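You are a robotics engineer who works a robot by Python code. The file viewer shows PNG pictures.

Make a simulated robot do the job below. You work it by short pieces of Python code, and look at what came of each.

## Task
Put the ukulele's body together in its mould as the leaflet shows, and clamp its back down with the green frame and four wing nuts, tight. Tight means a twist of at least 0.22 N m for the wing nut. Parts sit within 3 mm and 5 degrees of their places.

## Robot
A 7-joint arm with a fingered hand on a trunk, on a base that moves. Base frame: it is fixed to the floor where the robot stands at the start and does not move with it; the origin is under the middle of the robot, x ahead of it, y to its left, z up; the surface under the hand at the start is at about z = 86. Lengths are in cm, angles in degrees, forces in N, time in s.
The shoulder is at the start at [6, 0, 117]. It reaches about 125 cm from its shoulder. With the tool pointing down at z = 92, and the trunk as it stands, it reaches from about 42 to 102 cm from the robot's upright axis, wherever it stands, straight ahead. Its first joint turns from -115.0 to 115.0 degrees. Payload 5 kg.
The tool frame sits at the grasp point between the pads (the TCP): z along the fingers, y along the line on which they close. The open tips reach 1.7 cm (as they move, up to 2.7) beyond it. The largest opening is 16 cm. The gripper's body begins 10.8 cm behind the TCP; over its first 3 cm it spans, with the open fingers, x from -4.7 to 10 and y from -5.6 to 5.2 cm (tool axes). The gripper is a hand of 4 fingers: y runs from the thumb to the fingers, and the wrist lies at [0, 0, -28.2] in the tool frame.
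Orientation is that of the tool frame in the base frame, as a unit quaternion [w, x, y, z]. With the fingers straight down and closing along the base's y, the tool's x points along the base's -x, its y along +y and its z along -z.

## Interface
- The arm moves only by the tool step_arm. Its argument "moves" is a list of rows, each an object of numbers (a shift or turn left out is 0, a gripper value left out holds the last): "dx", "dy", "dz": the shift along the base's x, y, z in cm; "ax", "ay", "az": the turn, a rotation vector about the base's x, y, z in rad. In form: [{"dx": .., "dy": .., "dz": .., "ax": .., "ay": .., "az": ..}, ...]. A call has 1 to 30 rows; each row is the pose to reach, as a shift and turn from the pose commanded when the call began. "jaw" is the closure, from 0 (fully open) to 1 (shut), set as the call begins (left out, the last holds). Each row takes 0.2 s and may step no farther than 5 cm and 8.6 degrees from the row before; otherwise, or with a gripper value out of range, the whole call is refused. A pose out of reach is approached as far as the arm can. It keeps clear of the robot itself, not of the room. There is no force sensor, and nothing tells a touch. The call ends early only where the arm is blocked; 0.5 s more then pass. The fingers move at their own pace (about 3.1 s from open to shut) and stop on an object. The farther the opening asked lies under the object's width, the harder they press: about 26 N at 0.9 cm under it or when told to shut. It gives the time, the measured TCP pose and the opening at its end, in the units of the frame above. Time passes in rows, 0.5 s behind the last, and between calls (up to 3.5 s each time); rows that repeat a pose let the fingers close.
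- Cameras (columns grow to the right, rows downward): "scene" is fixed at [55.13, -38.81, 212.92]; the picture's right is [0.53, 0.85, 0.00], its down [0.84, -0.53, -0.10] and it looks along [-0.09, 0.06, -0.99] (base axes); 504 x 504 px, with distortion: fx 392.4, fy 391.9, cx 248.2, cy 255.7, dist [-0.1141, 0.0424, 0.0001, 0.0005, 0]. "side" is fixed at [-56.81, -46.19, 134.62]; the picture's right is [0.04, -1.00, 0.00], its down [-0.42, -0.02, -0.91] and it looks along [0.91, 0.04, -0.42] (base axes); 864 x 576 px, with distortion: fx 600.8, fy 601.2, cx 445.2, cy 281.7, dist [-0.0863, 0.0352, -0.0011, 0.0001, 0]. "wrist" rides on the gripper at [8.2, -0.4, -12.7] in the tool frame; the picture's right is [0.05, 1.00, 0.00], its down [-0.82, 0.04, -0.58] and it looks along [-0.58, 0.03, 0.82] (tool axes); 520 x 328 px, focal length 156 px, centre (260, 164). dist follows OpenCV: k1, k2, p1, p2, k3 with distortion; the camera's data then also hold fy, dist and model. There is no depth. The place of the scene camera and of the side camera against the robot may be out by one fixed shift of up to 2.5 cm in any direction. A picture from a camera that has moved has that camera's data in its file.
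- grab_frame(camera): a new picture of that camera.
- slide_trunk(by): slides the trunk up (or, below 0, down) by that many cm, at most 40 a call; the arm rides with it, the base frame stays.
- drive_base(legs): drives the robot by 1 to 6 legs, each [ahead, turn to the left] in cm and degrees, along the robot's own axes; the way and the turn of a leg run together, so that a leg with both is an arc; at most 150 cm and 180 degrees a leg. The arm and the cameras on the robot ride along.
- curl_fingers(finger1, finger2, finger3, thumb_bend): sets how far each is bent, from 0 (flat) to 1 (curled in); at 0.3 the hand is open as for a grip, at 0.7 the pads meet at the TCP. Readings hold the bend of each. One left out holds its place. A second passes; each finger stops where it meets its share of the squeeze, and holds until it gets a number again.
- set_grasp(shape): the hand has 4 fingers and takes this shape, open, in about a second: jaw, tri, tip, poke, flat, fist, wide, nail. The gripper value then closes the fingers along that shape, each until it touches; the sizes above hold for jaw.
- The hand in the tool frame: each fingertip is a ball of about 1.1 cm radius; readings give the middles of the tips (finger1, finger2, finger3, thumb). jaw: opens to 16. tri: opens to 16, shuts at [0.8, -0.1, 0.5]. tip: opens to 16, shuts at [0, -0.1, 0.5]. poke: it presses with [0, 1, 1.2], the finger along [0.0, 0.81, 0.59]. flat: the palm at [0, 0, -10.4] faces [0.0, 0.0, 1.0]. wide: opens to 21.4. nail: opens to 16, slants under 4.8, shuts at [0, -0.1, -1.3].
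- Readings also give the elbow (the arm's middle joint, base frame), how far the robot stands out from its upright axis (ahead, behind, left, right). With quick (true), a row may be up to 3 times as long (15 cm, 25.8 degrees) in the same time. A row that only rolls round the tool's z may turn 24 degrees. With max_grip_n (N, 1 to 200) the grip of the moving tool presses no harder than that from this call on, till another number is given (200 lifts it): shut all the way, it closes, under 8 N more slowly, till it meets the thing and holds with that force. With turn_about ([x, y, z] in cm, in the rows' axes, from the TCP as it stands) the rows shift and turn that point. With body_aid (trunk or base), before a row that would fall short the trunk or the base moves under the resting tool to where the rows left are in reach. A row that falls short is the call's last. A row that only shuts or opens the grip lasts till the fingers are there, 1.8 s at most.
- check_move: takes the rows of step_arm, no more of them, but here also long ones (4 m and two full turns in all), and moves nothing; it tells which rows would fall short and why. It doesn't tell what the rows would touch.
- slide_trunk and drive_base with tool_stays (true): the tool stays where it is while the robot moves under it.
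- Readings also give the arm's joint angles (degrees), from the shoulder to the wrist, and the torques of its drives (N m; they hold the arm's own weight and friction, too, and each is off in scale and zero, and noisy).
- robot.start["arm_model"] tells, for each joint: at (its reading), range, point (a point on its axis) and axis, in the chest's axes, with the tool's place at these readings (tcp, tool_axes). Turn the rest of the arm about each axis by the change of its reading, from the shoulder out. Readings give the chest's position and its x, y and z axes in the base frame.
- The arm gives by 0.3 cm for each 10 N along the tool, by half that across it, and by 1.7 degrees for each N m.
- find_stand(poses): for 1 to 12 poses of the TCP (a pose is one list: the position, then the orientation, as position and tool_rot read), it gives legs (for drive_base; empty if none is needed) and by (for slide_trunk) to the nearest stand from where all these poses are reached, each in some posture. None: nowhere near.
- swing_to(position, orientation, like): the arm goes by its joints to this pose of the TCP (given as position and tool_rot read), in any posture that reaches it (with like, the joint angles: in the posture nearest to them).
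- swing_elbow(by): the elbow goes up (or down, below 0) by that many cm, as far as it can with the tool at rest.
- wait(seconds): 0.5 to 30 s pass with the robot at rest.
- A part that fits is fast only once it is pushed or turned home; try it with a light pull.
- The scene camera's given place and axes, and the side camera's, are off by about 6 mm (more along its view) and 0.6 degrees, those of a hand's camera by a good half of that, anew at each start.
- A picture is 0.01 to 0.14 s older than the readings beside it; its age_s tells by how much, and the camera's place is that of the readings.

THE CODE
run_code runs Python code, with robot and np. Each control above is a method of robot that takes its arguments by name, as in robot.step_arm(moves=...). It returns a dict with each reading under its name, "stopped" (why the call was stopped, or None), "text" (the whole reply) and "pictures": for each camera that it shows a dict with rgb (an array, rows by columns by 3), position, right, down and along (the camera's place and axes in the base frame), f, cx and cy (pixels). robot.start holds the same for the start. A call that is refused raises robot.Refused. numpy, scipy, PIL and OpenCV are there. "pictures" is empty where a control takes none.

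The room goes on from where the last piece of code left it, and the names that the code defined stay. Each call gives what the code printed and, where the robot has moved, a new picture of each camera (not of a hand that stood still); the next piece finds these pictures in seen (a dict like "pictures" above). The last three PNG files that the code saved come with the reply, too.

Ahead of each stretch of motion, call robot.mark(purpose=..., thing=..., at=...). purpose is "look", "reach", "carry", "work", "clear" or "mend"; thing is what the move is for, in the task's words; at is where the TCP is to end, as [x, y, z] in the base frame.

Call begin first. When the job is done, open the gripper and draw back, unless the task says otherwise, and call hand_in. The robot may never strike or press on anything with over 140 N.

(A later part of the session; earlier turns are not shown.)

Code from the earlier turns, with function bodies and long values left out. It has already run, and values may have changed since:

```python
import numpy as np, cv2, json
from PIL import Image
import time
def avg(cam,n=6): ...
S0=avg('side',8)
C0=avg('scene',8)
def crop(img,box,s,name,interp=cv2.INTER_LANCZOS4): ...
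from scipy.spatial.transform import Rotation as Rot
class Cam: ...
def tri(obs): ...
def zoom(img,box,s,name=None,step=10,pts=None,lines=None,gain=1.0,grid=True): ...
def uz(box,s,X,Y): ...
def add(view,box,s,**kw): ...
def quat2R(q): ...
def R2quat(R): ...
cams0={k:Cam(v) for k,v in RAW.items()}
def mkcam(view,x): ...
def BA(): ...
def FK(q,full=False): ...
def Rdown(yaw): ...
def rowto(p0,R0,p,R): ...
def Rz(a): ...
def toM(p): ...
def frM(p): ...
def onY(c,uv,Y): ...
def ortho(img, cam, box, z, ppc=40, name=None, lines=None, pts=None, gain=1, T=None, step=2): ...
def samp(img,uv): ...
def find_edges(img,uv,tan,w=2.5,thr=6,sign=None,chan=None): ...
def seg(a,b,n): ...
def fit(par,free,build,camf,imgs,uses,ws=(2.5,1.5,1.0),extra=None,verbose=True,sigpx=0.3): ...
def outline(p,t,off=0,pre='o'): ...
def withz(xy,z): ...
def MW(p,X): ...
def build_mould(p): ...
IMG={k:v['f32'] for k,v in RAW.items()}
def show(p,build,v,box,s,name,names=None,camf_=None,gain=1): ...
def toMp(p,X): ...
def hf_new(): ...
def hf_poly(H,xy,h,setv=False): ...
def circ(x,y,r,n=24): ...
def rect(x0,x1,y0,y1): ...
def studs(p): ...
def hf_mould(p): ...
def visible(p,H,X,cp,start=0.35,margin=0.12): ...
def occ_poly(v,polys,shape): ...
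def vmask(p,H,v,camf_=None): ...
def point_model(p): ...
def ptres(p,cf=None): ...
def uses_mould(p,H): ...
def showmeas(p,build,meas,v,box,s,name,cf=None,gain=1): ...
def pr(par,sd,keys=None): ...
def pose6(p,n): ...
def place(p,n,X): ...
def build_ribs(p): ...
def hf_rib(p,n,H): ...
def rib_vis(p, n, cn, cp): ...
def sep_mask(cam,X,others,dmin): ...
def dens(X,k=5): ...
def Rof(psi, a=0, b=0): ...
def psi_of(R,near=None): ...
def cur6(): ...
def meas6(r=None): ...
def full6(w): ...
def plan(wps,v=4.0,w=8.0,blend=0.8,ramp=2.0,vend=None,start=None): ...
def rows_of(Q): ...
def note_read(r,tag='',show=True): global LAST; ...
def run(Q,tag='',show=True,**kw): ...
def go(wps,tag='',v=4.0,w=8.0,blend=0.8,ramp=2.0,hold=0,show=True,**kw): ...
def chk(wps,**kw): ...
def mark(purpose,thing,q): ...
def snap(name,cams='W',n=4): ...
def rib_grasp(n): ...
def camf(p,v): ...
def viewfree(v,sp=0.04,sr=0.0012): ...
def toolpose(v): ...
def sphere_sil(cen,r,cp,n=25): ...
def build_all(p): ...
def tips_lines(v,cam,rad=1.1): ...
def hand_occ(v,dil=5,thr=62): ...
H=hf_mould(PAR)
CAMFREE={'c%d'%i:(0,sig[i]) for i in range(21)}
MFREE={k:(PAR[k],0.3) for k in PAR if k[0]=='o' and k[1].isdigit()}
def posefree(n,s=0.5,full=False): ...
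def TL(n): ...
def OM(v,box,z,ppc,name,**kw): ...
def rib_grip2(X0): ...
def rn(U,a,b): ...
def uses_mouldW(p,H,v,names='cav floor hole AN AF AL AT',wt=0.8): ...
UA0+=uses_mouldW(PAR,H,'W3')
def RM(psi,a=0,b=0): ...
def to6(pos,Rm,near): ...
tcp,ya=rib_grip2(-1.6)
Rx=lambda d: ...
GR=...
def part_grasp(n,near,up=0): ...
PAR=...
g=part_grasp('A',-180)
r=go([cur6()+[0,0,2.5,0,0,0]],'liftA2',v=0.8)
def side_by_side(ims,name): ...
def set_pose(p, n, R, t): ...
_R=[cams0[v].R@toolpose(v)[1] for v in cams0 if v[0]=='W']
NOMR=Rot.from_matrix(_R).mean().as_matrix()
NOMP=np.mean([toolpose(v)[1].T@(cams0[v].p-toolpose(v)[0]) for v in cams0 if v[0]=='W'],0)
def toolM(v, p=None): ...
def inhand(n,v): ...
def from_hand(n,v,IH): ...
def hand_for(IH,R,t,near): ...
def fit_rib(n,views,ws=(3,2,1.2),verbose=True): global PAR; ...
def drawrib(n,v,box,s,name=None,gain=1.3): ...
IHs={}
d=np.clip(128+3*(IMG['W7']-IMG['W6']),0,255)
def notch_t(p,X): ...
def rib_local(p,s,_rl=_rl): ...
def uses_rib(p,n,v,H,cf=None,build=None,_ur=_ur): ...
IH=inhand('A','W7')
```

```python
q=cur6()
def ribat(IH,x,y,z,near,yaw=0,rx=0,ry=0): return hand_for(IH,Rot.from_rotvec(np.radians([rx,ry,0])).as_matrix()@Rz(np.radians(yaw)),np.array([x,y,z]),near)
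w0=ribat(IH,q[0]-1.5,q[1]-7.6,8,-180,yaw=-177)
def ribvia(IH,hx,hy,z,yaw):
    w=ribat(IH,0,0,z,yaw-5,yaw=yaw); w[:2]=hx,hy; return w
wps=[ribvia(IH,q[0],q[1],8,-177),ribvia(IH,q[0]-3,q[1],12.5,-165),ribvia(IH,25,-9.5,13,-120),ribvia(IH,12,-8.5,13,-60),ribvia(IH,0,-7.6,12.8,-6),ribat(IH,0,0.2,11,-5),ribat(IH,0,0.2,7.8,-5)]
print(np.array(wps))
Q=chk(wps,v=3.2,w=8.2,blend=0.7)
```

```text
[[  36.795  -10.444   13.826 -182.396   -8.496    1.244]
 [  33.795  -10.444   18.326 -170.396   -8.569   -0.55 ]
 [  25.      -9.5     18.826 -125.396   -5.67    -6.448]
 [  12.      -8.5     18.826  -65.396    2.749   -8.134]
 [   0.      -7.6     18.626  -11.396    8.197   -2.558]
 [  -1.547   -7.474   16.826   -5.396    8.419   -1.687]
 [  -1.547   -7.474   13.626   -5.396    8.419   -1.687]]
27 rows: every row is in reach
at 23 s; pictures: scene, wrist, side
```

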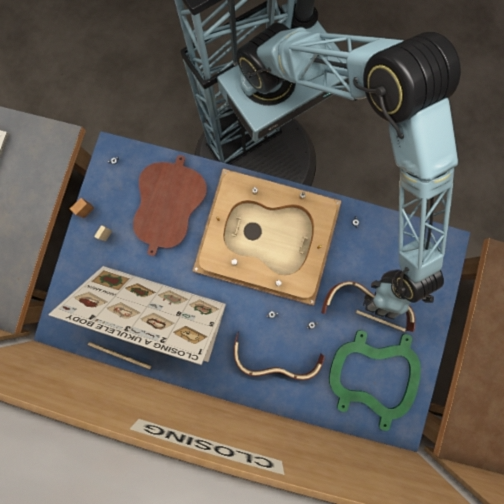

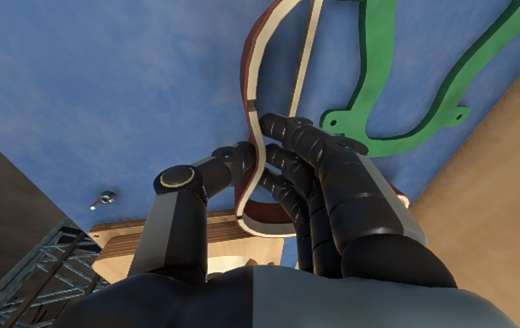

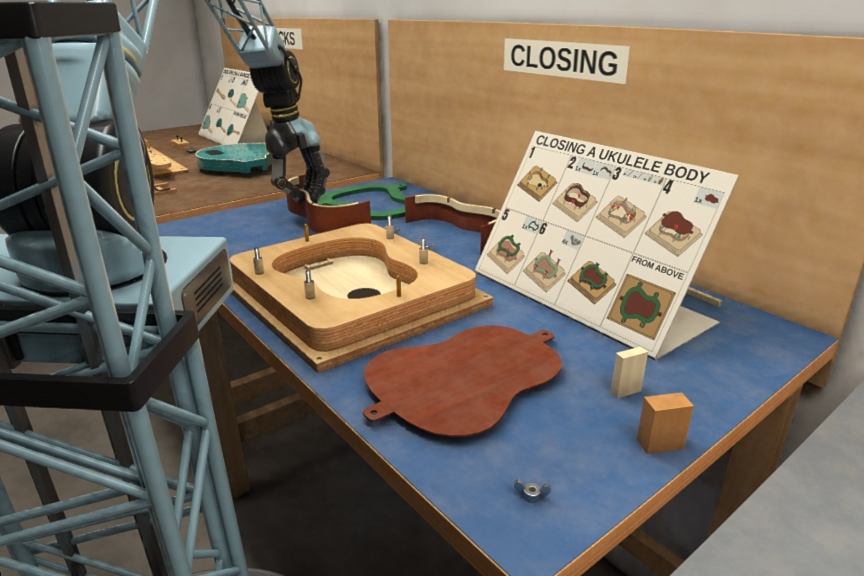

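```python
mark('carry','first rib (side)',[-1.55,-7.67,7.65])
r=run(Q,'carryA2'); print(r['fingertips'])
snap('8','WS'); hand_occ('W8')
from_hand('A','W8',IH)
side_by_side([drawrib('A','W8',(150,0,400,260),3.2),drawrib('A','S8',(300,170,460,310),5.5)],'a.png')
```

```text
carryA2 t28.8 M [-1.6  -7.51 13.49 -5.67  8.62 -1.77] err [-0.05 -0.03 -0.14 -0.27  0.2  -0.09] gap 0.1 q [60.1, 23.9, 25.9, 121.0, -9.3, 45.7, -154.6] tau [-1.26, -28.39, 3.62, -8.65, -0.61, 0.63, 0.2] 
[[3.0, 0.67, 0.49], [-0.01, 1.24, 0.74], [-2.99, 0.6, 0.59], [0.0, -1.49, 0.39]]
at 29 s; pictures: scene, wrist, side, a.png
```

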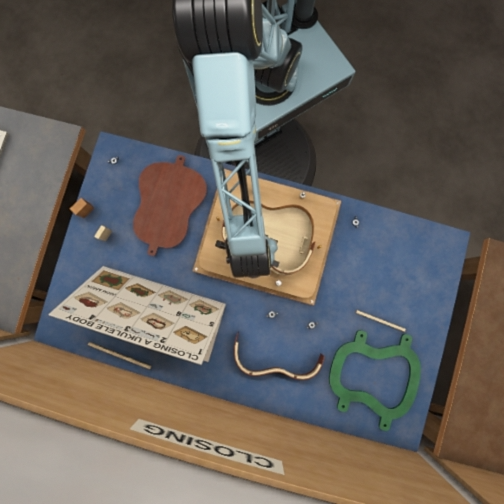

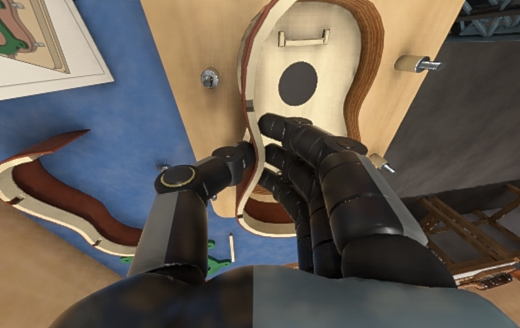

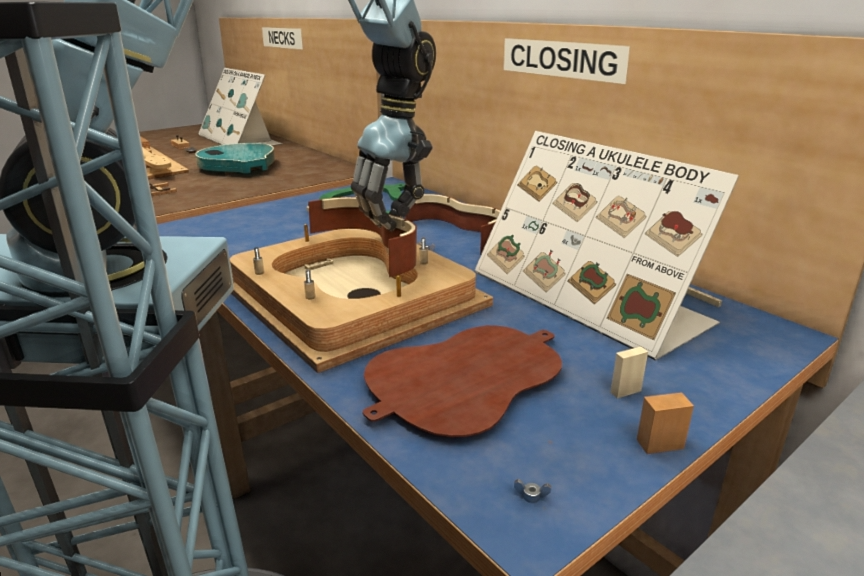

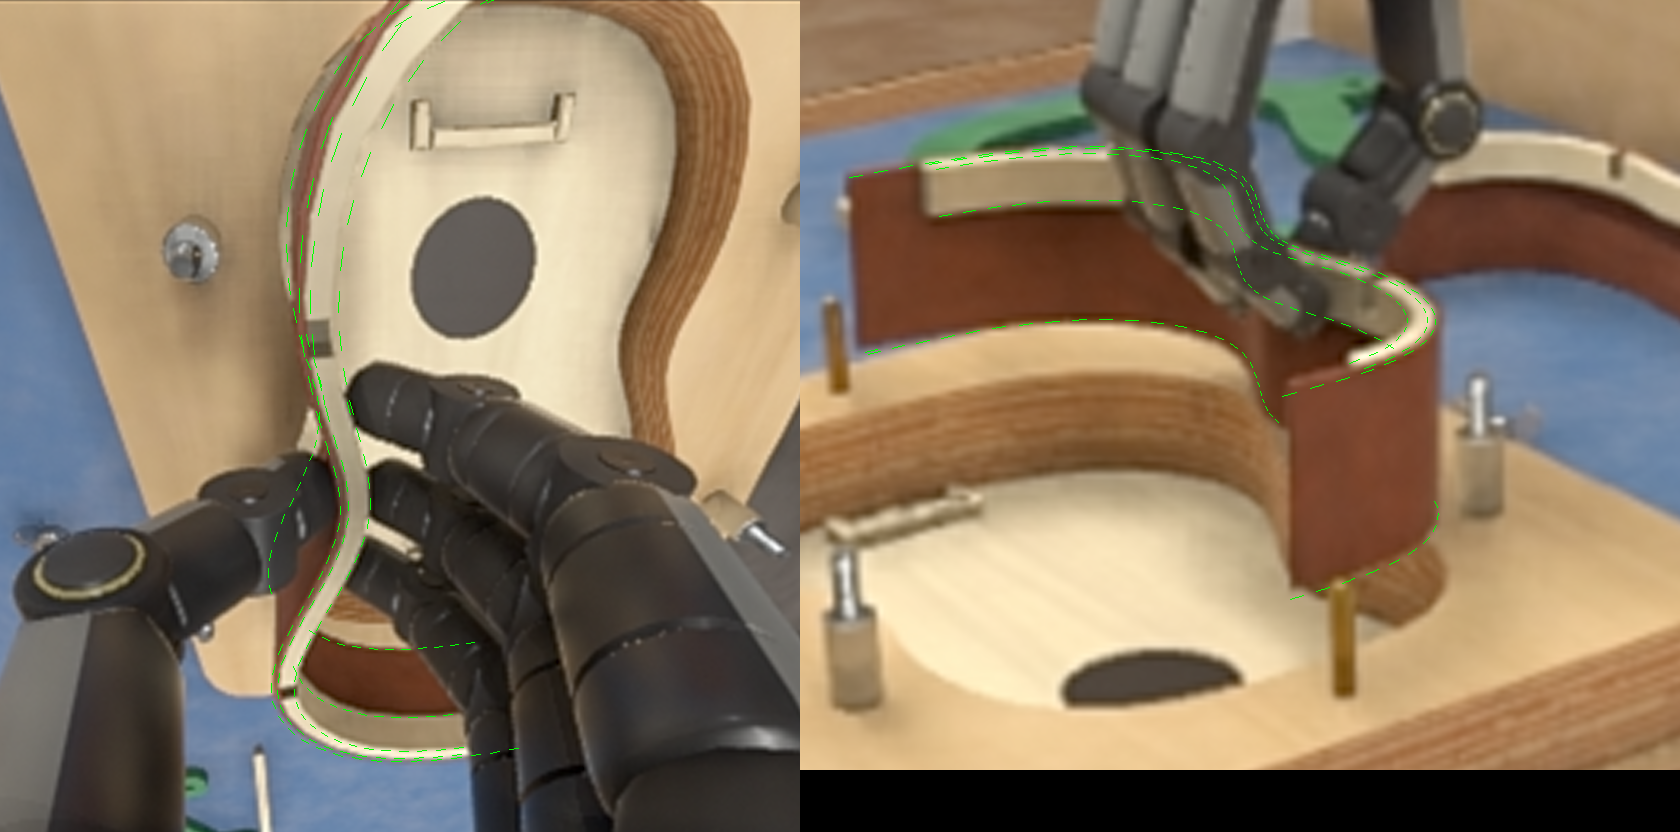

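```python
snap('8','C')
occ_poly('S8',[[(350,150),(430,150),(426,200),(410,213),(398,217),(396,232),(375,228),(355,200)]],S0['rgb'].shape)
occ_poly('C8',[[(212,140),(262,140),(268,232),(282,238),(280,262),(272,280),(228,280),(212,250)]],C0['rgb'].shape)
PAR.update(pcx=0.0,pcy=0.0)
_camf=camf
def camf(p,v,_camf=_camf):
    c=_camf(p,v)
    if v[0]=='W': c.cx+=p['pcx']; c.cy+=p['pcy']
    return c
viewfree('W8')
meas=fit_rib('A',['W8','S8','C8'],ws=(3,2,1.2))
H8=H.copy(); hf_rib(PAR,'A',H8)
add('W8',(150,0),3.2,sFN=(183,262))
def mask_both(a,b): return lambda X,uv:a(X,uv)&b(X,uv)
UG=[(n,v,m,dict(o[0],wt=o[0].get('wt',1)*0.7) if o else {}) for n,v,m,*o in UA0 if not(n[:2]=='a0' or n[0]=='B' and n[1] in'tlbe')]+[u for u in UA0 if (u[0][:2]=='a0' or u[0][0]=='B' and u[0][1] in 'tlbe') and u[1][0]=='W' and u[0][-2:] not in('lo',)]
U8=uses_mouldW(PAR,H8,'W8',names='cav floor hole AN AF')+sum([uses_rib(PAR,'A',v,H) for v in('W8','S8','C8')],[])
fr={**CAMFREE,**MFREE,**posefree('a0'),**posefree('B'),**posefree('A',1,True),**viewfree('W0'),**viewfree('W1'),**viewfree('W3'),**viewfree('W8'),'pcx':(-0.25,0.4),'pcy':(-0.25,0.4),'rg':(.1,.1),'rh':(6.4,.2),'nx0':(6.62,.2),'nx1':(-6.7,.2)}
t0=time.time()
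PAR,sd,meas=fit(PAR,fr,build_all,camf,IMG,UG+U8,ws=(2,1.0),extra=ptres,verbose=False); pr(PAR,sd); print(time.time()-t0)
side_by_side([showmeas(PAR,build_all,meas,'W8',(130,0,460,260),3,None),showmeas(PAR,build_all,meas,'S8',(300,170,460,310),4.5,None)],'a.png')
```

```text
Alo/W8 n69 m0.02 s0.19 | Ali/W8 n52 m-0.11 s0.22 | Alb/W8 n20 m-0.26 s0.15 | Ato/W8 n35 m0.08 s0.34 | Abo/W8 n20 m0.00 s0.30 | Abi/W8 n12 m0.20 s0.17 | An0p/W8 n4 m0.59 s0.10 | An0m/W8 n4 m0.13 s0.17 | Alo/S8 n26 m0.21 s0.15 | Ali/S8 n21 m-0.14 s0.14 | Alb/S8 n22 m0.10 s0.10 | Ato/S8 n12 m-0.35 s0.31 | Abo/S8 n17 m-0.02 s0.17 | Abi/S8 n53 m0.12 s0.27 | Ae0o/S8 n8 m0.23 s0.16 | Ae1i/S8 n7 m-0.27 s0.09 | Alo/C8 n27 m0.58 s0.18 | Ali/C8 n2 m0.13 s0.06 | Ato/C8 n6 m0.47 s0.11 | Abi/C8 n3 m-0.82 s0.06 | 
{'Ax': (-0.118, 0.009), 'Ay': (0.308, 0.007), 'Aa': (0.011, 0.001), 'Az': (8.223, 0.012), 'Arx': (0.041, 0.001), 'Ary': (0.007, 0.001)}
{'c0': (0.11, 0.423), 'c1': (1.477, 0.426), 'c2': (-0.542, 0.453), 'c3': (0.122, 0.425), 'c4': (-0.091, 0.427), 'c5': (0.489, 0.412), 'c6': (-0.001, 0.001), 'c7': (0.002, 0.002), 'c8': (0.005, 0.001), 'c9': (-0.104, 0.425), 'c10': (0.328, 0.426), 'c11': (-0.576, 0.415), 'c12': (0.01, 0.002), 'c13': (0.009, 0.001), 'c14': (-0.01, 0.002), 'c15': (0.047, 0.034), 'c16': (0.018, 0.102), 'c17': (0.16, 0.138), 'c18': (0.002, 0.001), 'c19': (-0.0, 0.001), 'c20': (0.001, 0.001), 'mx': (42.322, 0.035), 'my': (-22.946, 0.035), 'hb': (1.742, 0.028), 'hm': (5.77, 0.025), 'hf': (1.823, 0.026), 'bx': (19.968, 0.033), 'by': (17.462, 0.036), 'ax': (18.451, 0.031), 'ay': (16.182, 0.026), 'shx': (-5.006, 0.021), 'shr': (2.943, 0.01), 'tx0': (-64.836, 0.095), 'tx1': (64.799, 0.104), 'ty0': (-53.905, 0.089), 'ty1': (19.908, 0.038), 'pinx': (16.023, 0.038), 'hpin': (9.259, 0.063), 'sNx': (-7.547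, 0.037), 'sNy': (11.437, 0.034), 'sTx': (6.979, 0.03), 'sTy': (13.94, 0.035), 'hst': (10.489, 0.042), 'scx': (19.003, 0.052), 'scy': (16.451, 0.047), 'hfr': (1.174, 0.061), 'hbl': (6.451, 0.045), 'hnut': (1.074, 0.085), 'zt': (86.062, 0.161), 'mth': (0.725, 0.002), 'a0x': (36.678, 0.056), 'a0y': (-8.479, 0.036), 'a0a': (3.141, 0.002), 'Bx': (12.707, 0.056), 'By': (-31.565, 0.058), 'Ba': (3.163, 0.003), 'Ax': (0.011, 0.017), 'Ay': (0.244, 0.018), 'Aa': (0.014, 0.001), 'Az': (8.212, 0.031), 'Arx': (0.039, 0.001), 'Ary': (0.005, 0.001), 'W0dx': (-0.011, 0.032), 'W0dy': (0.029, 0.033), 'W0dz': (0.053, 0.031), 'W0rx': (0.0, 0.001), 'W0ry': (0.0, 0.001), 'W0rz': (-0.0, 0.001), 'W1dx': (-0.003, 0.035), 'W1dy': (-0.036, 0.035), 'W1dz': (0.008, 0.03), 'W1rx': (0.0, 0.001), 'W1ry': (0.0, 0.001), 'W1rz': (0.0, 0.001), 'W3dx': (-0.008, 0.039), 'W3dy': (-0.008, 0.039), 'W3dz': (-0.061, 0.028), 'W3rx': (-0.0, 0.001), 'W3ry': (-0.001, 0.001), 'W3rz': (-0.001, 0.001), 'W8dx': (0.022, 0.037), 'W8dy': (0.013, 0.036), 'W8dz': (-0.002, 0.027), 'W8rx': (-0.0, 0.001), 'W8ry': (0.0, 0.001), 'W8rz': (0.001, 0.001), 'pcx': (-0.474, 0.155), 'pcy': (-0.259, 0.232), 'rg': (0.097, 0.015), 'rh': (6.422, 0.013), 'nx0': (6.583, 0.038), 'nx1': (-6.7, 0.2)}
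92.28675484657288
at 29 s; pictures: a.png
```

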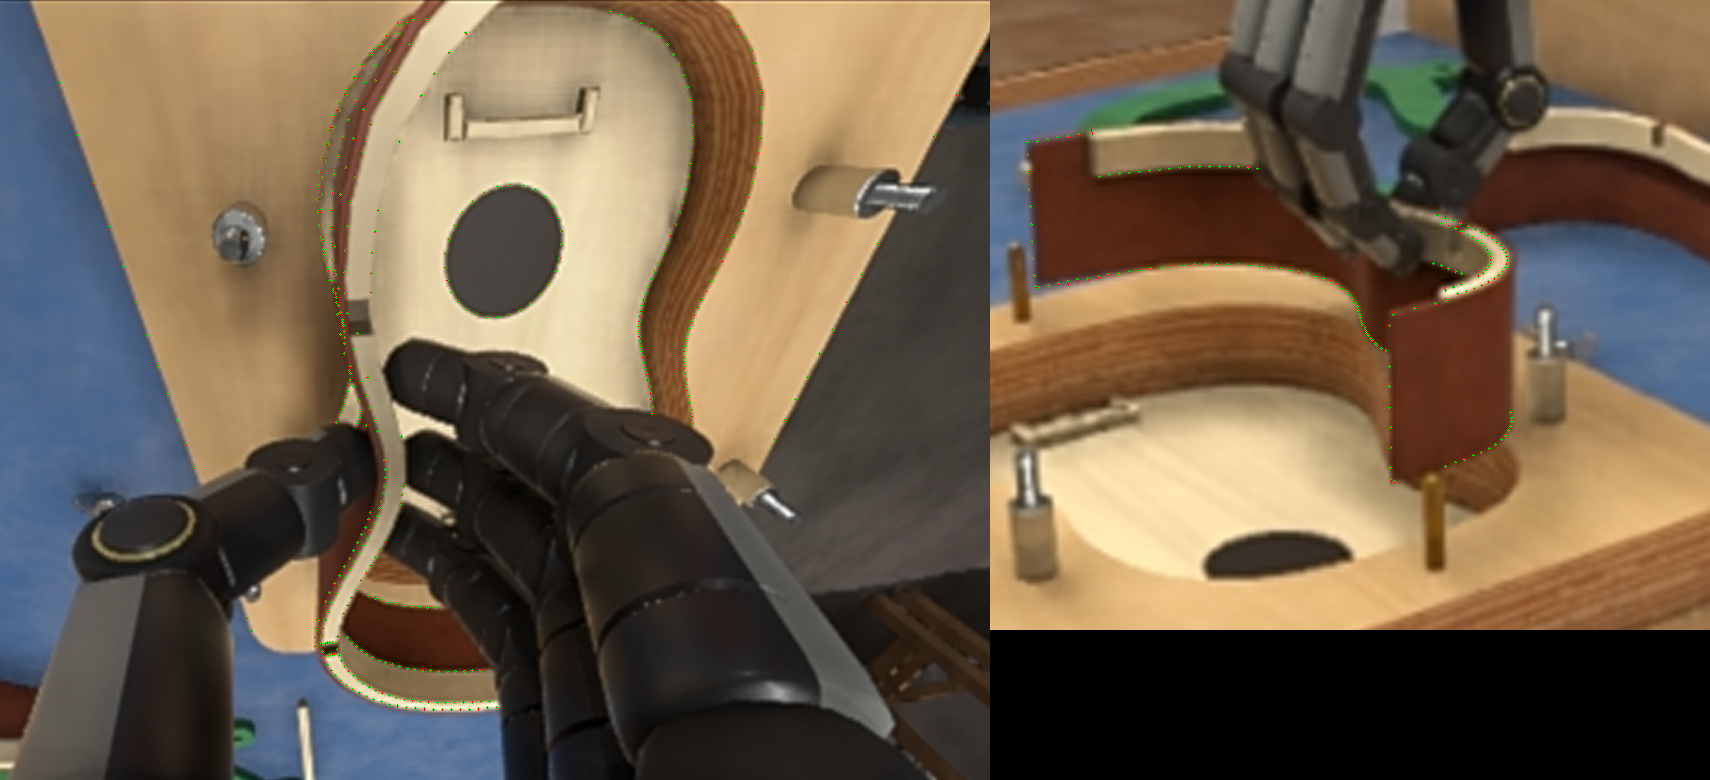

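```python
def cmd_inhand(n):
    q=cur6(); Rt=RM(*q[3:]); R,t=pose6(PAR,n); return Rt.T@R,Rt.T@(t-q[:3])
IH=cmd_inhand('A'); IHv=inhand('A','W8')
w1=ribat(IH,0,0.25,6.6,-5); w2=ribat(IH,0,0.25,5.1,-5); print(cur6(),w1,w2)
r=go([w1,w2],'lowerA',v=0.7,w=2,blend=0.3)
snap('9','WS'); hand_occ('W9'); viewfree('W9'); from_hand('A','W9',IHv)
occ_poly('S9',[[(350,160),(430,160),(426,214),(410,227),(398,231),(396,246),(375,242),(355,214)]],S0['rgb'].shape)
def fit_rib_mould(n,wv,others,ws=(2.5,1.5,1.0),names='cav floor hole AN AF',Hx=None,extraU=[]):
    global PAR
    for it,w in enumerate(ws):
        Hh=(H if Hx is None else Hx).copy(); hf_rib(PAR,n,Hh)
        U=uses_mouldW(PAR,Hh,wv,names=names)+sum([uses_rib(PAR,n,v,H if Hx is None else Hx) for v in [wv]+others],[])+extraU
        PAR,sd,meas=fit(PAR,{**posefree(n,1.0,full=True),**viewfree(wv,0.08,0.002)},build_all,camf,IMG,U,ws=(w,),verbose=False)
    pr(PAR,sd); return meas
meas=fit_rib_mould('A','W9',['S9'])
side_by_side([showmeas(PAR,build_all,meas,'W9',(130,0,460,260),2.6,None),drawrib('A','S9',(300,190,440,310),6)],'a.png')
```

```text
[-1.478 -7.519 13.635 -5.282  8.422 -1.67 ] [-1.628 -7.276 12.309 -6.043  6.193 -2.084] [-1.628 -7.276 10.809 -6.043  6.193 -2.084]
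lowerA t30.4 M [-1.54 -7.31 10.78 -5.99  6.35 -1.79] err [ 0.09 -0.04 -0.03  0.05  0.16  0.29] gap 0.1 q [59.1, 25.3, 24.7, 123.6, -11.2, 39.6, -152.6] tau [-1.09, -27.62, 3.16, -8.46, -0.57, 0.59, 0.21] 
{'Ax': (-0.029, 0.014), 'Ay': (0.283, 0.011), 'Aa': (0.005, 0.001), 'Az': (5.048, 0.014), 'Arx': (0.003, 0.002), 'Ary': (0.007, 0.001), 'W9dx': (-0.082, 0.022), 'W9dy': (-0.035, 0.016), 'W9dz': (0.169, 0.013), 'W9rx': (-0.001, 0.001), 'W9ry': (-0.0, 0.001), 'W9rz': (-0.002, 0.001)}
at 30 s; pictures: scene, wrist, side, a.png
```

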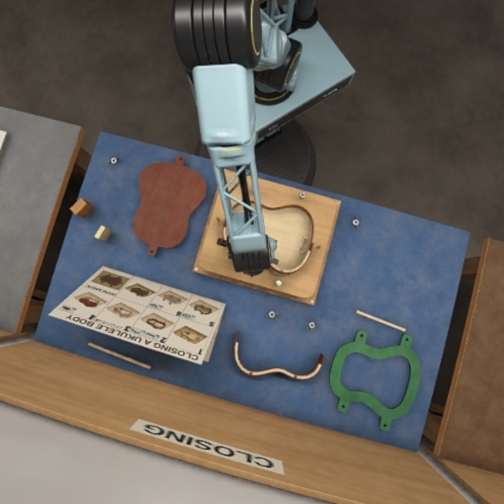

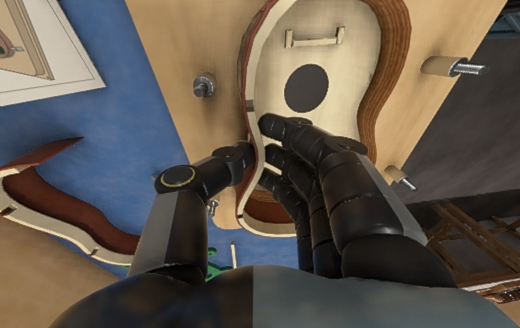

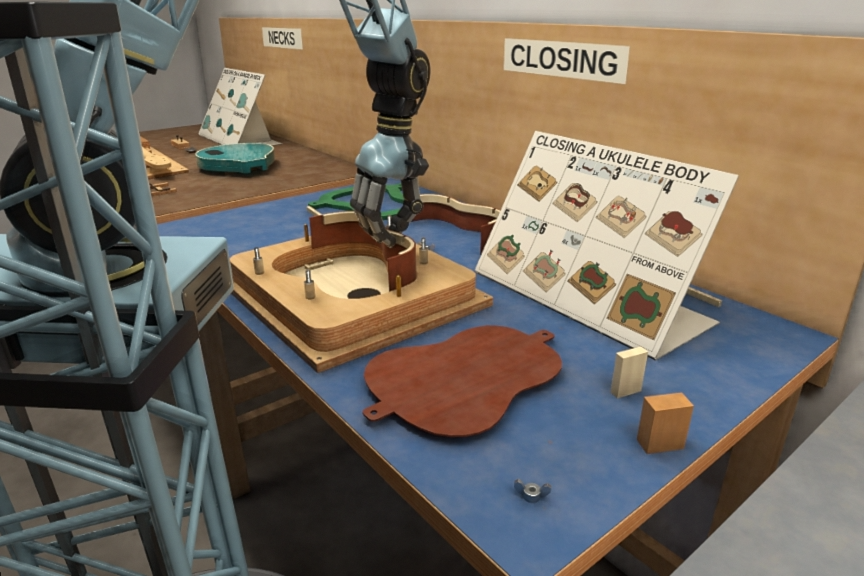

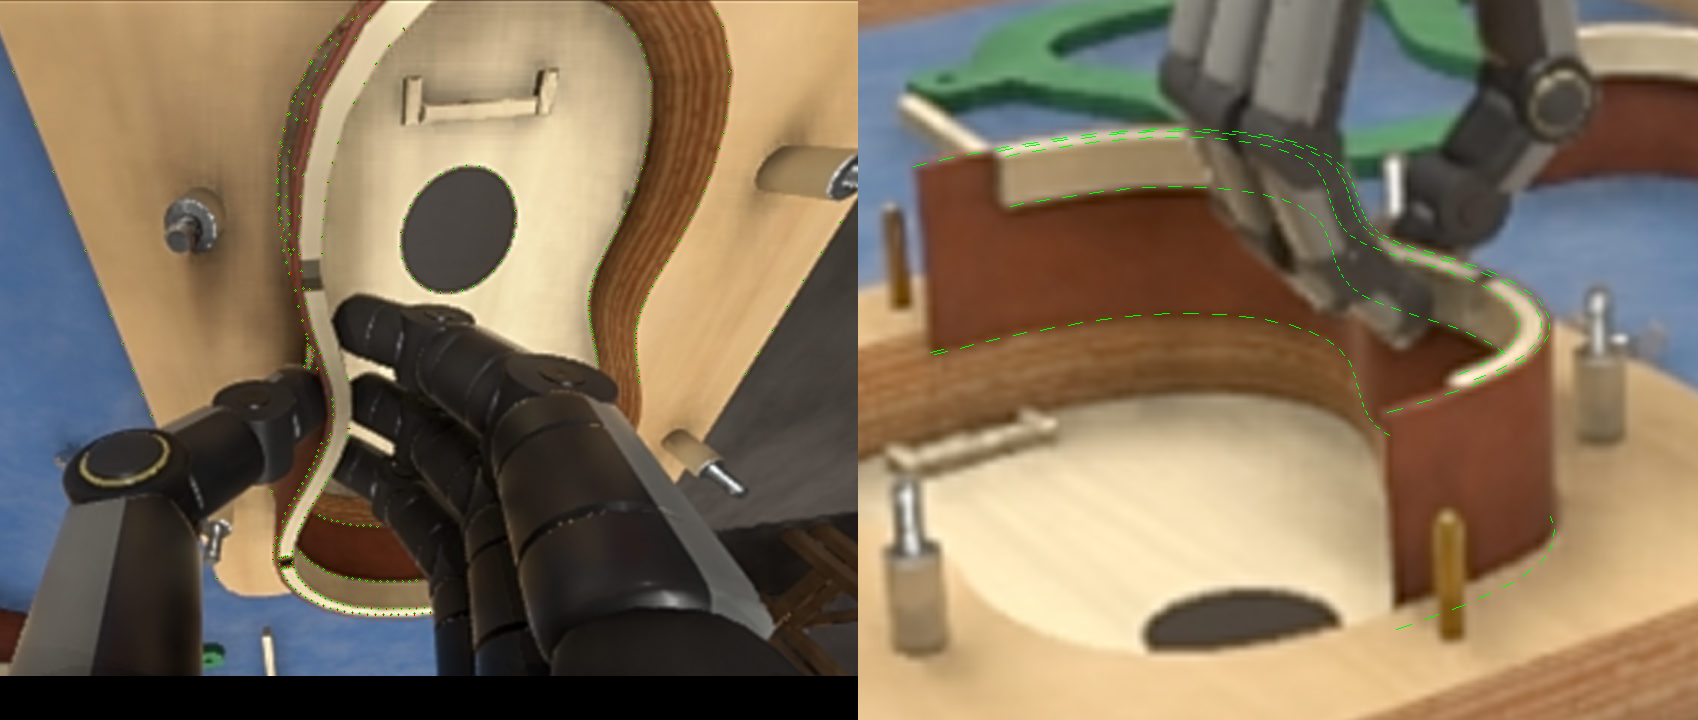

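```python
IH=cmd_inhand('A'); IHv=inhand('A','W9')
w1=ribat(IH,0,0.15,3.0,-5); w2=ribat(IH,0,0.05,2.0,-5); w3=ribat(IH,0,-0.08,1.82,-5); print(w3)
r=go([w1,w2,w3],'seatA',v=0.6,w=2,blend=0.3); print(r['fingertips'])
snap('10','WS'); hand_occ('W10'); viewfree('W10'); from_hand('A','W10',IHv); PAR['Ay']=0; 
occ_poly('S10',[[(350,170),(430,170),(426,229),(410,242),(398,246),(396,261),(375,257),(355,229)]],S0['rgb'].shape)
meas=fit_rib_mould('A','W10',['S10'])
side_by_side([showmeas(PAR,build_all,meas,'W10',(130,0,460,260),2.6,None),drawrib('A','S10',(300,200,440,310),6)],'a.png')
```

```text
[-1.672 -7.617  7.589 -6.283  6.036 -2.497]
seatA t32.3 M [-1.73 -7.72  7.8  -6.35  5.85 -2.35] err [-0.06 -0.1   0.21 -0.07 -0.18  0.15] gap 0.11 q [58.3, 28.4, 23.4, 124.0, -12.6, 35.7, -151.4] tau [0.09, -25.72, 1.58, -5.54, -1.1, 0.39, 0.26] 
[[3.0, 0.67, 0.49], [-0.01, 1.24, 0.74], [-2.96, 0.66, 0.74], [-0.05, -1.43, 0.41]]
{'Ax': (0.014, 0.015), 'Ay': (-0.069, 0.011), 'Aa': (0.005, 0.001), 'Az': (1.922, 0.014), 'Arx': (-0.01, 0.001), 'Ary': (0.001, 0.001), 'W10dx': (0.165, 0.024), 'W10dy': (0.078, 0.016), 'W10dz': (-0.035, 0.012), 'W10rx': (-0.003, 0.001), 'W10ry': (-0.002, 0.001), 'W10rz': (0.0, 0.001)}
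at 32 s; pictures: scene, wrist, side, a.png
```

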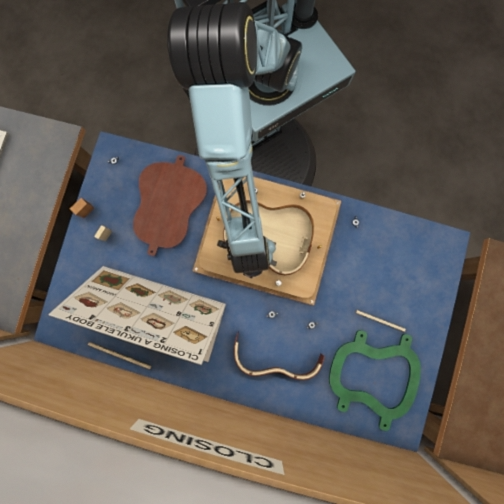

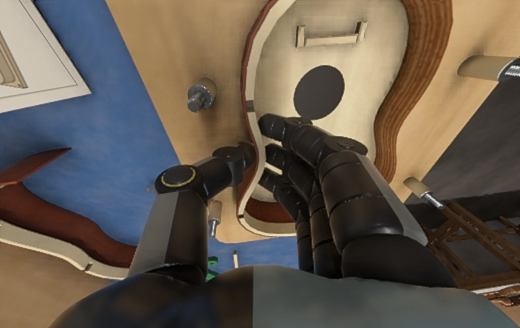

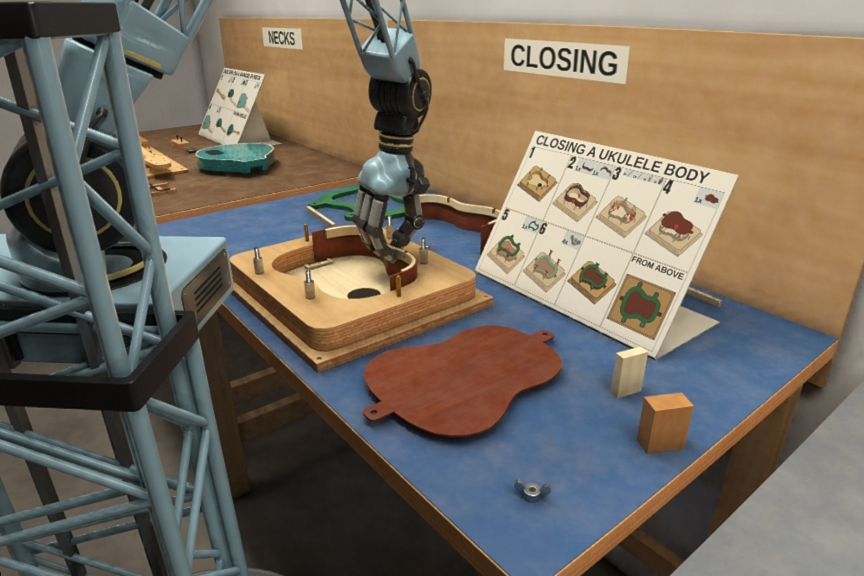

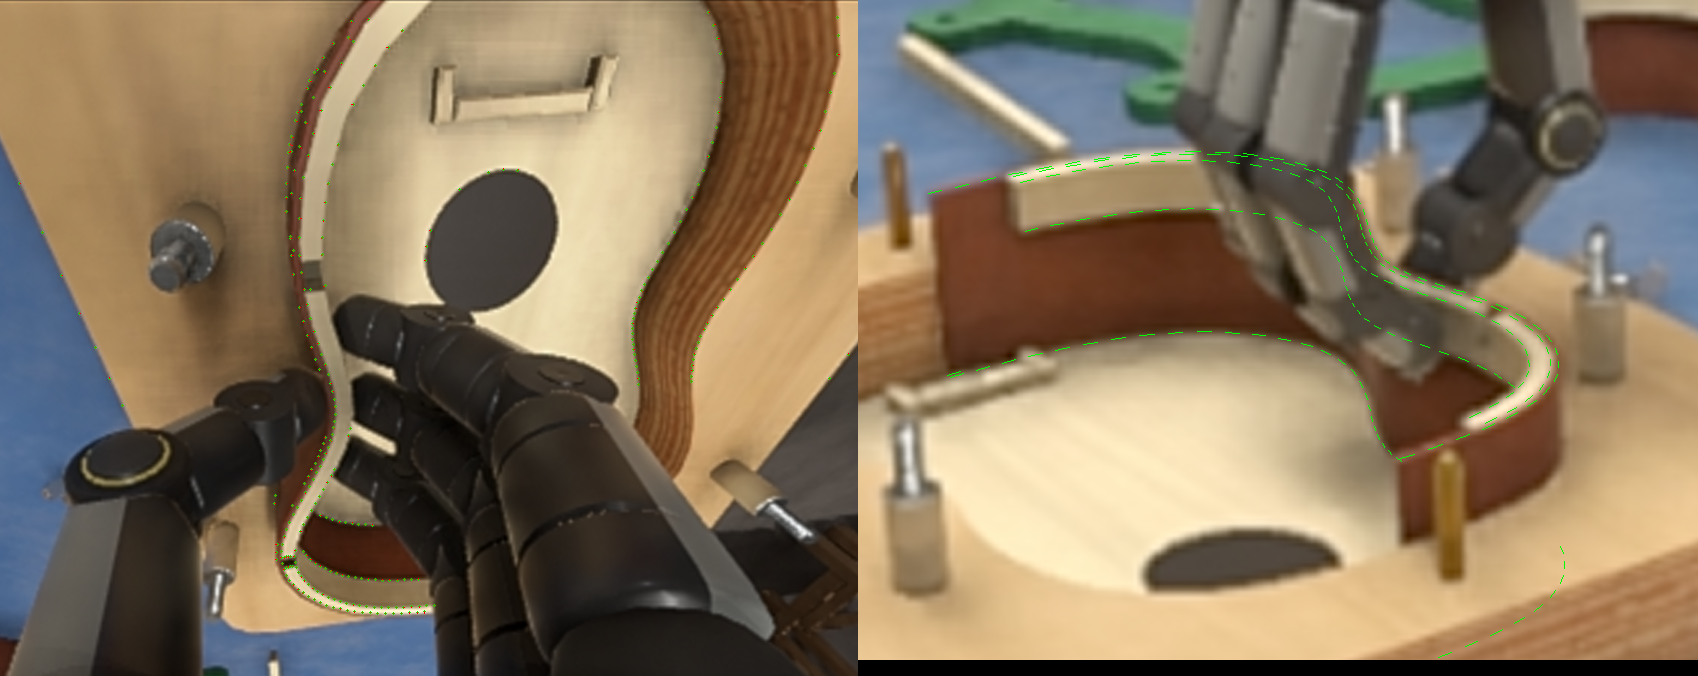

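```python
q=cur6()
mark('clear','first rib (side)',q+[0,0,6,0,0,0])
run([q+[0,0,0.1,0,0,0],q+[0,0,0.2,0,0,0],q+[0,0,0.25,0,0,0],q+[0,0,0.3,0,0,0]],'openA',jaw=0.76)
PAR['Ba']=3.158
GR['B']=(np.array([tcp[0],tcp[1],PAR['rh']-0.55]),Rdown(180+ya)@Rx(-6.0))
g=part_grasp('B',0); h=g+[0,0,4.2,0,0,0]; print(g)
q=cur6()
wps=[q+[0,0,5,0,0,0],[q[0]+3,q[1]-4,15,-3,4,0],[h[0]-2,h[1]+4,14,*h[3:]],h]
Q=chk(wps)
mark('reach','second rib (side)',g)
run(Q,'hoverB')
snap('11','WSC'); hand_occ('W11'); viewfree('W11')
occ_poly('S11',[[(400,100),(500,100),(495,205),(440,205),(400,180)]],S0['rgb'].shape)
occ_poly('C11',[[(225,150),(292,150),(305,400),(255,400),(240,300)]],C0['rgb'].shape)
meas=fit_rib('B',['W11','S','C'],ws=(2,1.2)); print(part_grasp('B',0))
side_by_side([drawrib('B','W11',(150,0,400,260),3),drawrib('A','S11',(290,200,440,310),6)],'a.png')
```

```text
openA t33.6 M [-1.75 -7.64  7.92 -6.46  5.96 -2.4 ] err [-0.08 -0.02  0.03 -0.18 -0.08  0.09] gap 3.5 q [58.5, 28.2, 23.6, 123.9, -12.4, 36.0, -151.7] tau [-0.81, -27.89, 3.32, -7.3, -0.55, 0.42, 0.25] 
[ 14.257 -39.143   5.872   8.04    5.941   0.839]
13 rows: every row is in reach
hoverB t36.8 M [ 14.2  -39.06   9.84   7.83   5.97   0.71] err [-0.06  0.08 -0.23 -0.21  0.03 -0.13] gap 3.87 q [42.1, 59.0, 24.2, 59.5, -20.3, 71.2, -159.5] tau [-0.74, -47.55, 5.59, -11.34, -0.62, 0.59, 0.25] 
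Blo/W11 n52 m-0.02 s0.26 | Bli/W11 n36 m-0.03 s0.13 | Blb/W11 n13 m0.07 s0.13 | Bto/W11 n11 m0.46 s0.47 | Bbi/W11 n18 m-0.06 s0.35 | Be1i/W11 n5 m-0.08 s0.16 | Bn0p/W11 n4 m0.60 s0.11 | Bn0m/W11 n4 m-0.07 s0.08 | Bn1p/W11 n4 m0.34 s0.04 | Bn1m/W11 n4 m0.36 s0.04 | Blo/S n12 m-0.21 s0.05 | Bli/S n14 m0.33 s0.07 | Blb/S n56 m0.03 s0.12 | Bto/S n11 m0.28 s0.26 | Bbo/S n1 m0.33 s0.00 | Bbi/S n53 m0.03 s0.12 | Be0i/S n6 m0.02 s0.12 | Be1o/S n8 m0.51 s0.17 | Blo/C n80 m-0.11 s0.12 | Bli/C n17 m0.33 s0.34 | Bto/C n9 m0.53 s0.35 | Bbo/C n5 m-0.67 s0.37 | Bbi/C n12 m-0.07 s0.25 | 
{'Bx': (12.734, 0.009), 'By': (-31.571, 0.014), 'Ba': (3.152, 0.001), 'Bz': (0.041, 0.02), 'Brx': (-0.004, 0.002), 'Bry': (0.001, 0.001)}
[ 14.23  -39.182   5.886   7.686   6.167   0.741]
at 37 s; pictures: scene, wrist, side, a.png
```

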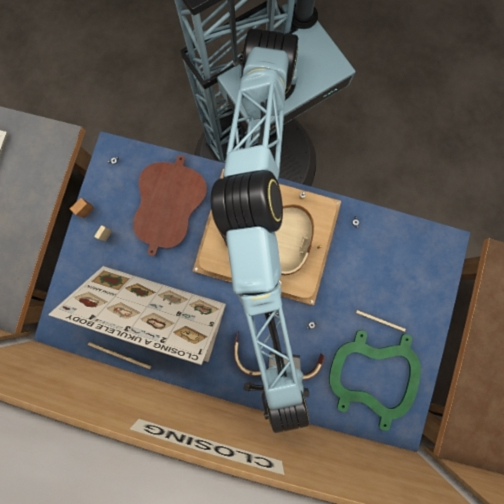

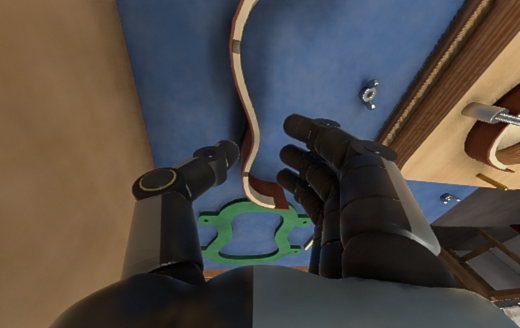

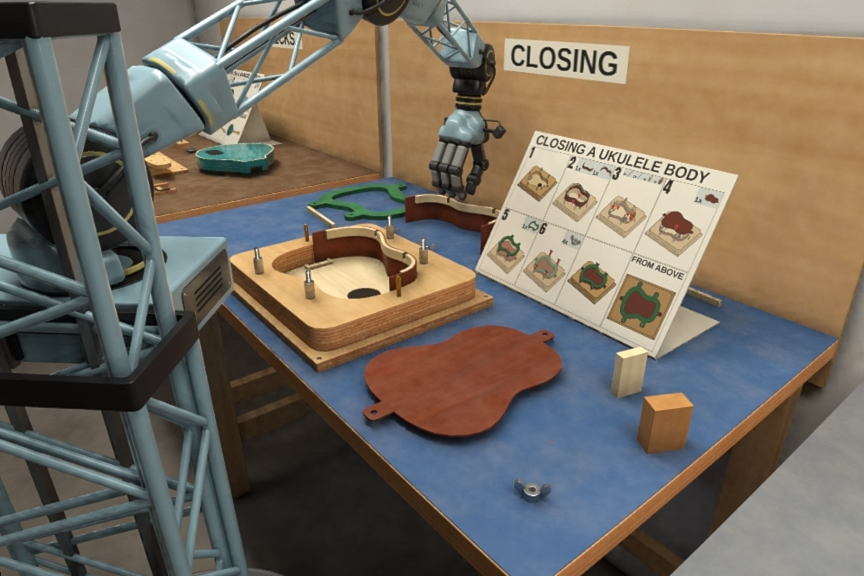

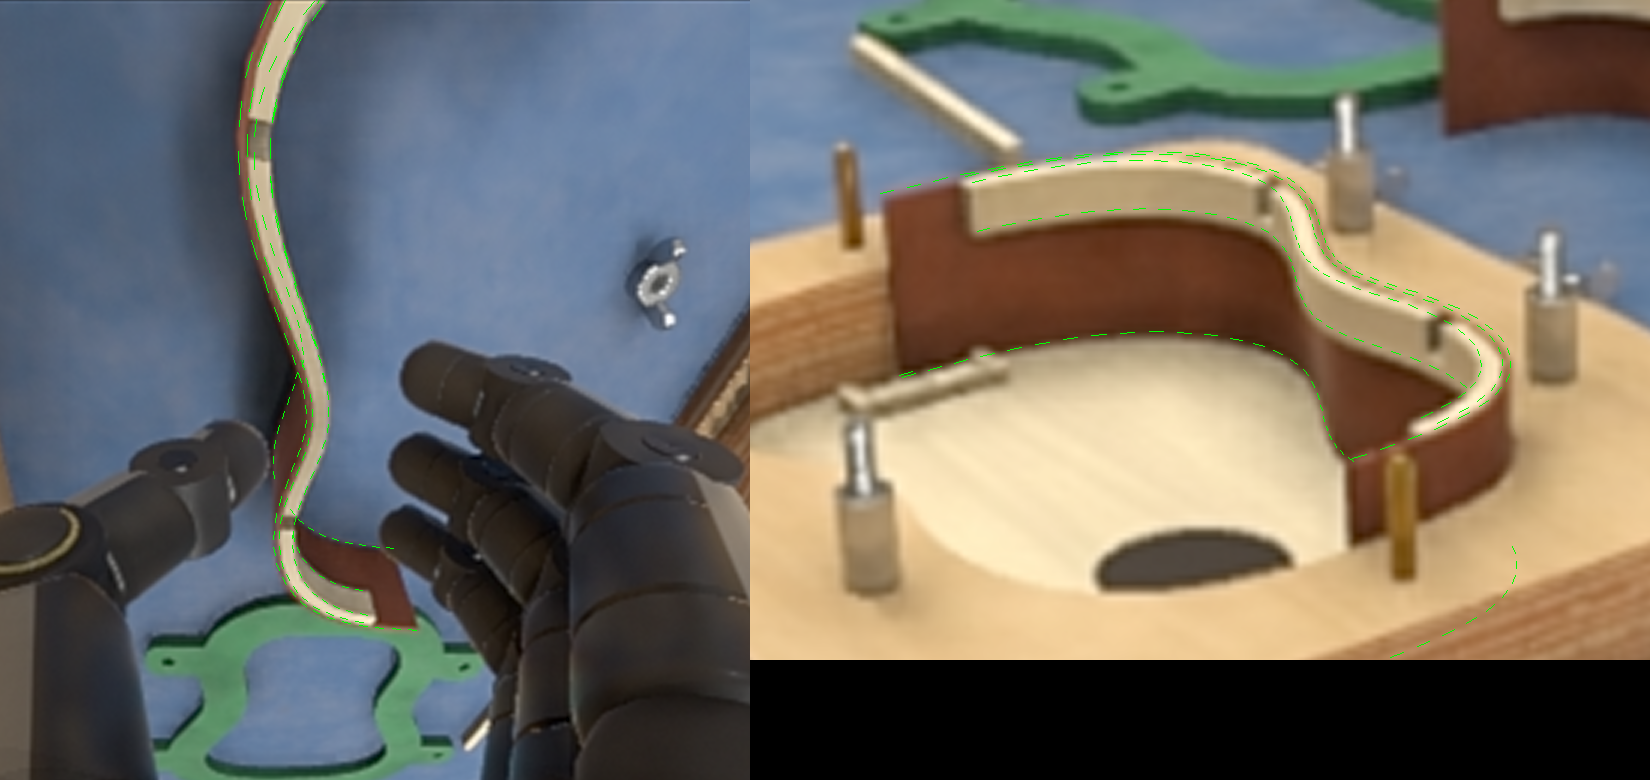

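```python
PAR.update(Az=PAR['hf'],Arx=0,Ary=0,Ay=0,Aa=0,Ax=0)
for w in(1.5,1.0):
    PAR,sd,meas=fit(PAR,{**posefree('A'),'Az':(PAR['hf'],.1)},build_ribs,camf,IMG,uses_rib(PAR,'A','S11',H),ws=(w,),verbose=False)
pr(PAR,sd)
PAR.update(Bz=0,Brx=0,Bry=0)
g=part_grasp('B',0)
go([g+[0,0,0.1,0,0,0]],'downB',v=1.5)
r=run([cur6()]*5,'closeB',jaw=1.0,max_grip_n=10); print(r['fingertips'],r['bend'])
mark('carry','second rib (side)',[-1.5,7.6,7.7])
r=go([cur6()+[0,0,2.5,0,0,0]],'liftB',v=0.9)
snap('12','WS'); hand_occ('W12'); viewfree('W12')
occ_poly('S12',[[(430,100),(500,100),(495,205),(470,212),(445,212),(430,180)]],S0['rgb'].shape)
PAR['Bz']=2.5
meas=fit_rib('B',['W12','S12'],ws=(4,3,2,1.2)); IHv=inhand('B','W12'); print(hand_for(IHv,np.eye(3),np.zeros(3),-180))
side_by_side([drawrib('B','W12',(150,0,400,260),3),drawrib('B','S12',(390,160,520,260),6)],'a.png')
```

```text
{'Ax': (0.0, 0.111), 'Ay': (0.05, 0.074), 'Aa': (-0.003, 0.001), 'Az': (1.813, 0.053)}
downB t38.2 M [ 14.18 -39.1    5.81   7.83   5.82   0.63] err [-0.06  0.06 -0.16  0.15 -0.12 -0.17] gap 3.87 q [41.9, 61.3, 23.7, 60.1, -20.9, 68.3, -159.3] tau [-1.01, -48.38, 6.23, -12.29, -0.6, 0.51, 0.2] 
closeB t40.8 M [ 14.24 -39.19   5.96   7.83   5.82   0.63] err [-0.   -0.03 -0.01  0.15 -0.12 -0.17] gap 0.15 q [41.9, 61.3, 23.7, 60.1, -20.9, 68.3, -159.3] tau [-0.92, -49.12, 6.17, -11.74, -0.61, 0.6, 0.12] 
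[[2.95, 0.65, 0.62], [0.01, 1.27, 0.57], [-2.99, 0.8, 0.51], [0.06, -1.38, 0.42]] [0.72, 0.69, 0.71, 0.69]
liftB t42.2 M [ 14.18 -39.16   8.41   7.83   5.82   0.63] err [-0.05  0.   -0.06  0.15 -0.12 -0.17] gap 0.15 q [42.1, 59.8, 24.1, 59.8, -20.6, 70.0, -159.4] tau [-0.76, -47.99, 6.14, -12.67, -0.61, 0.71, 0.23] 
Blo/W12 n54 m-0.01 s0.12 | Bli/W12 n28 m0.10 s0.19 | Blb/W12 n13 m0.21 s0.12 | Bto/W12 n17 m-0.04 s0.26 | Bbo/W12 n1 m-0.07 s0.00 | Bbi/W12 n6 m-0.06 s0.15 | Bn0p/W12 n4 m0.13 s0.09 | Bn0m/W12 n4 m-0.44 s0.17 | Bn1p/W12 n4 m0.71 s0.01 | Bn1m/W12 n4 m0.77 s0.01 | Blo/S12 n20 m-0.10 s0.35 | Bli/S12 n19 m0.35 s0.10 | Blb/S12 n15 m-0.11 s0.04 | Bto/S12 n11 m0.18 s0.61 | Bbo/S12 n4 m0.12 s0.08 | Bbi/S12 n54 m-0.12 s0.19 | Be0i/S12 n8 m-0.04 s0.32 | Be1o/S12 n8 m0.19 s0.15 | 
{'Bx': (12.23, 0.009), 'By': (-31.625, 0.014), 'Ba': (3.206, 0.001), 'Bz': (2.459, 0.019), 'Brx': (0.018, 0.002), 'Bry': (0.002, 0.001)}
[  -1.504    7.738    5.798 -175.741   -6.987   -0.361]
at 42 s; pictures: scene, wrist, side, a.png
```

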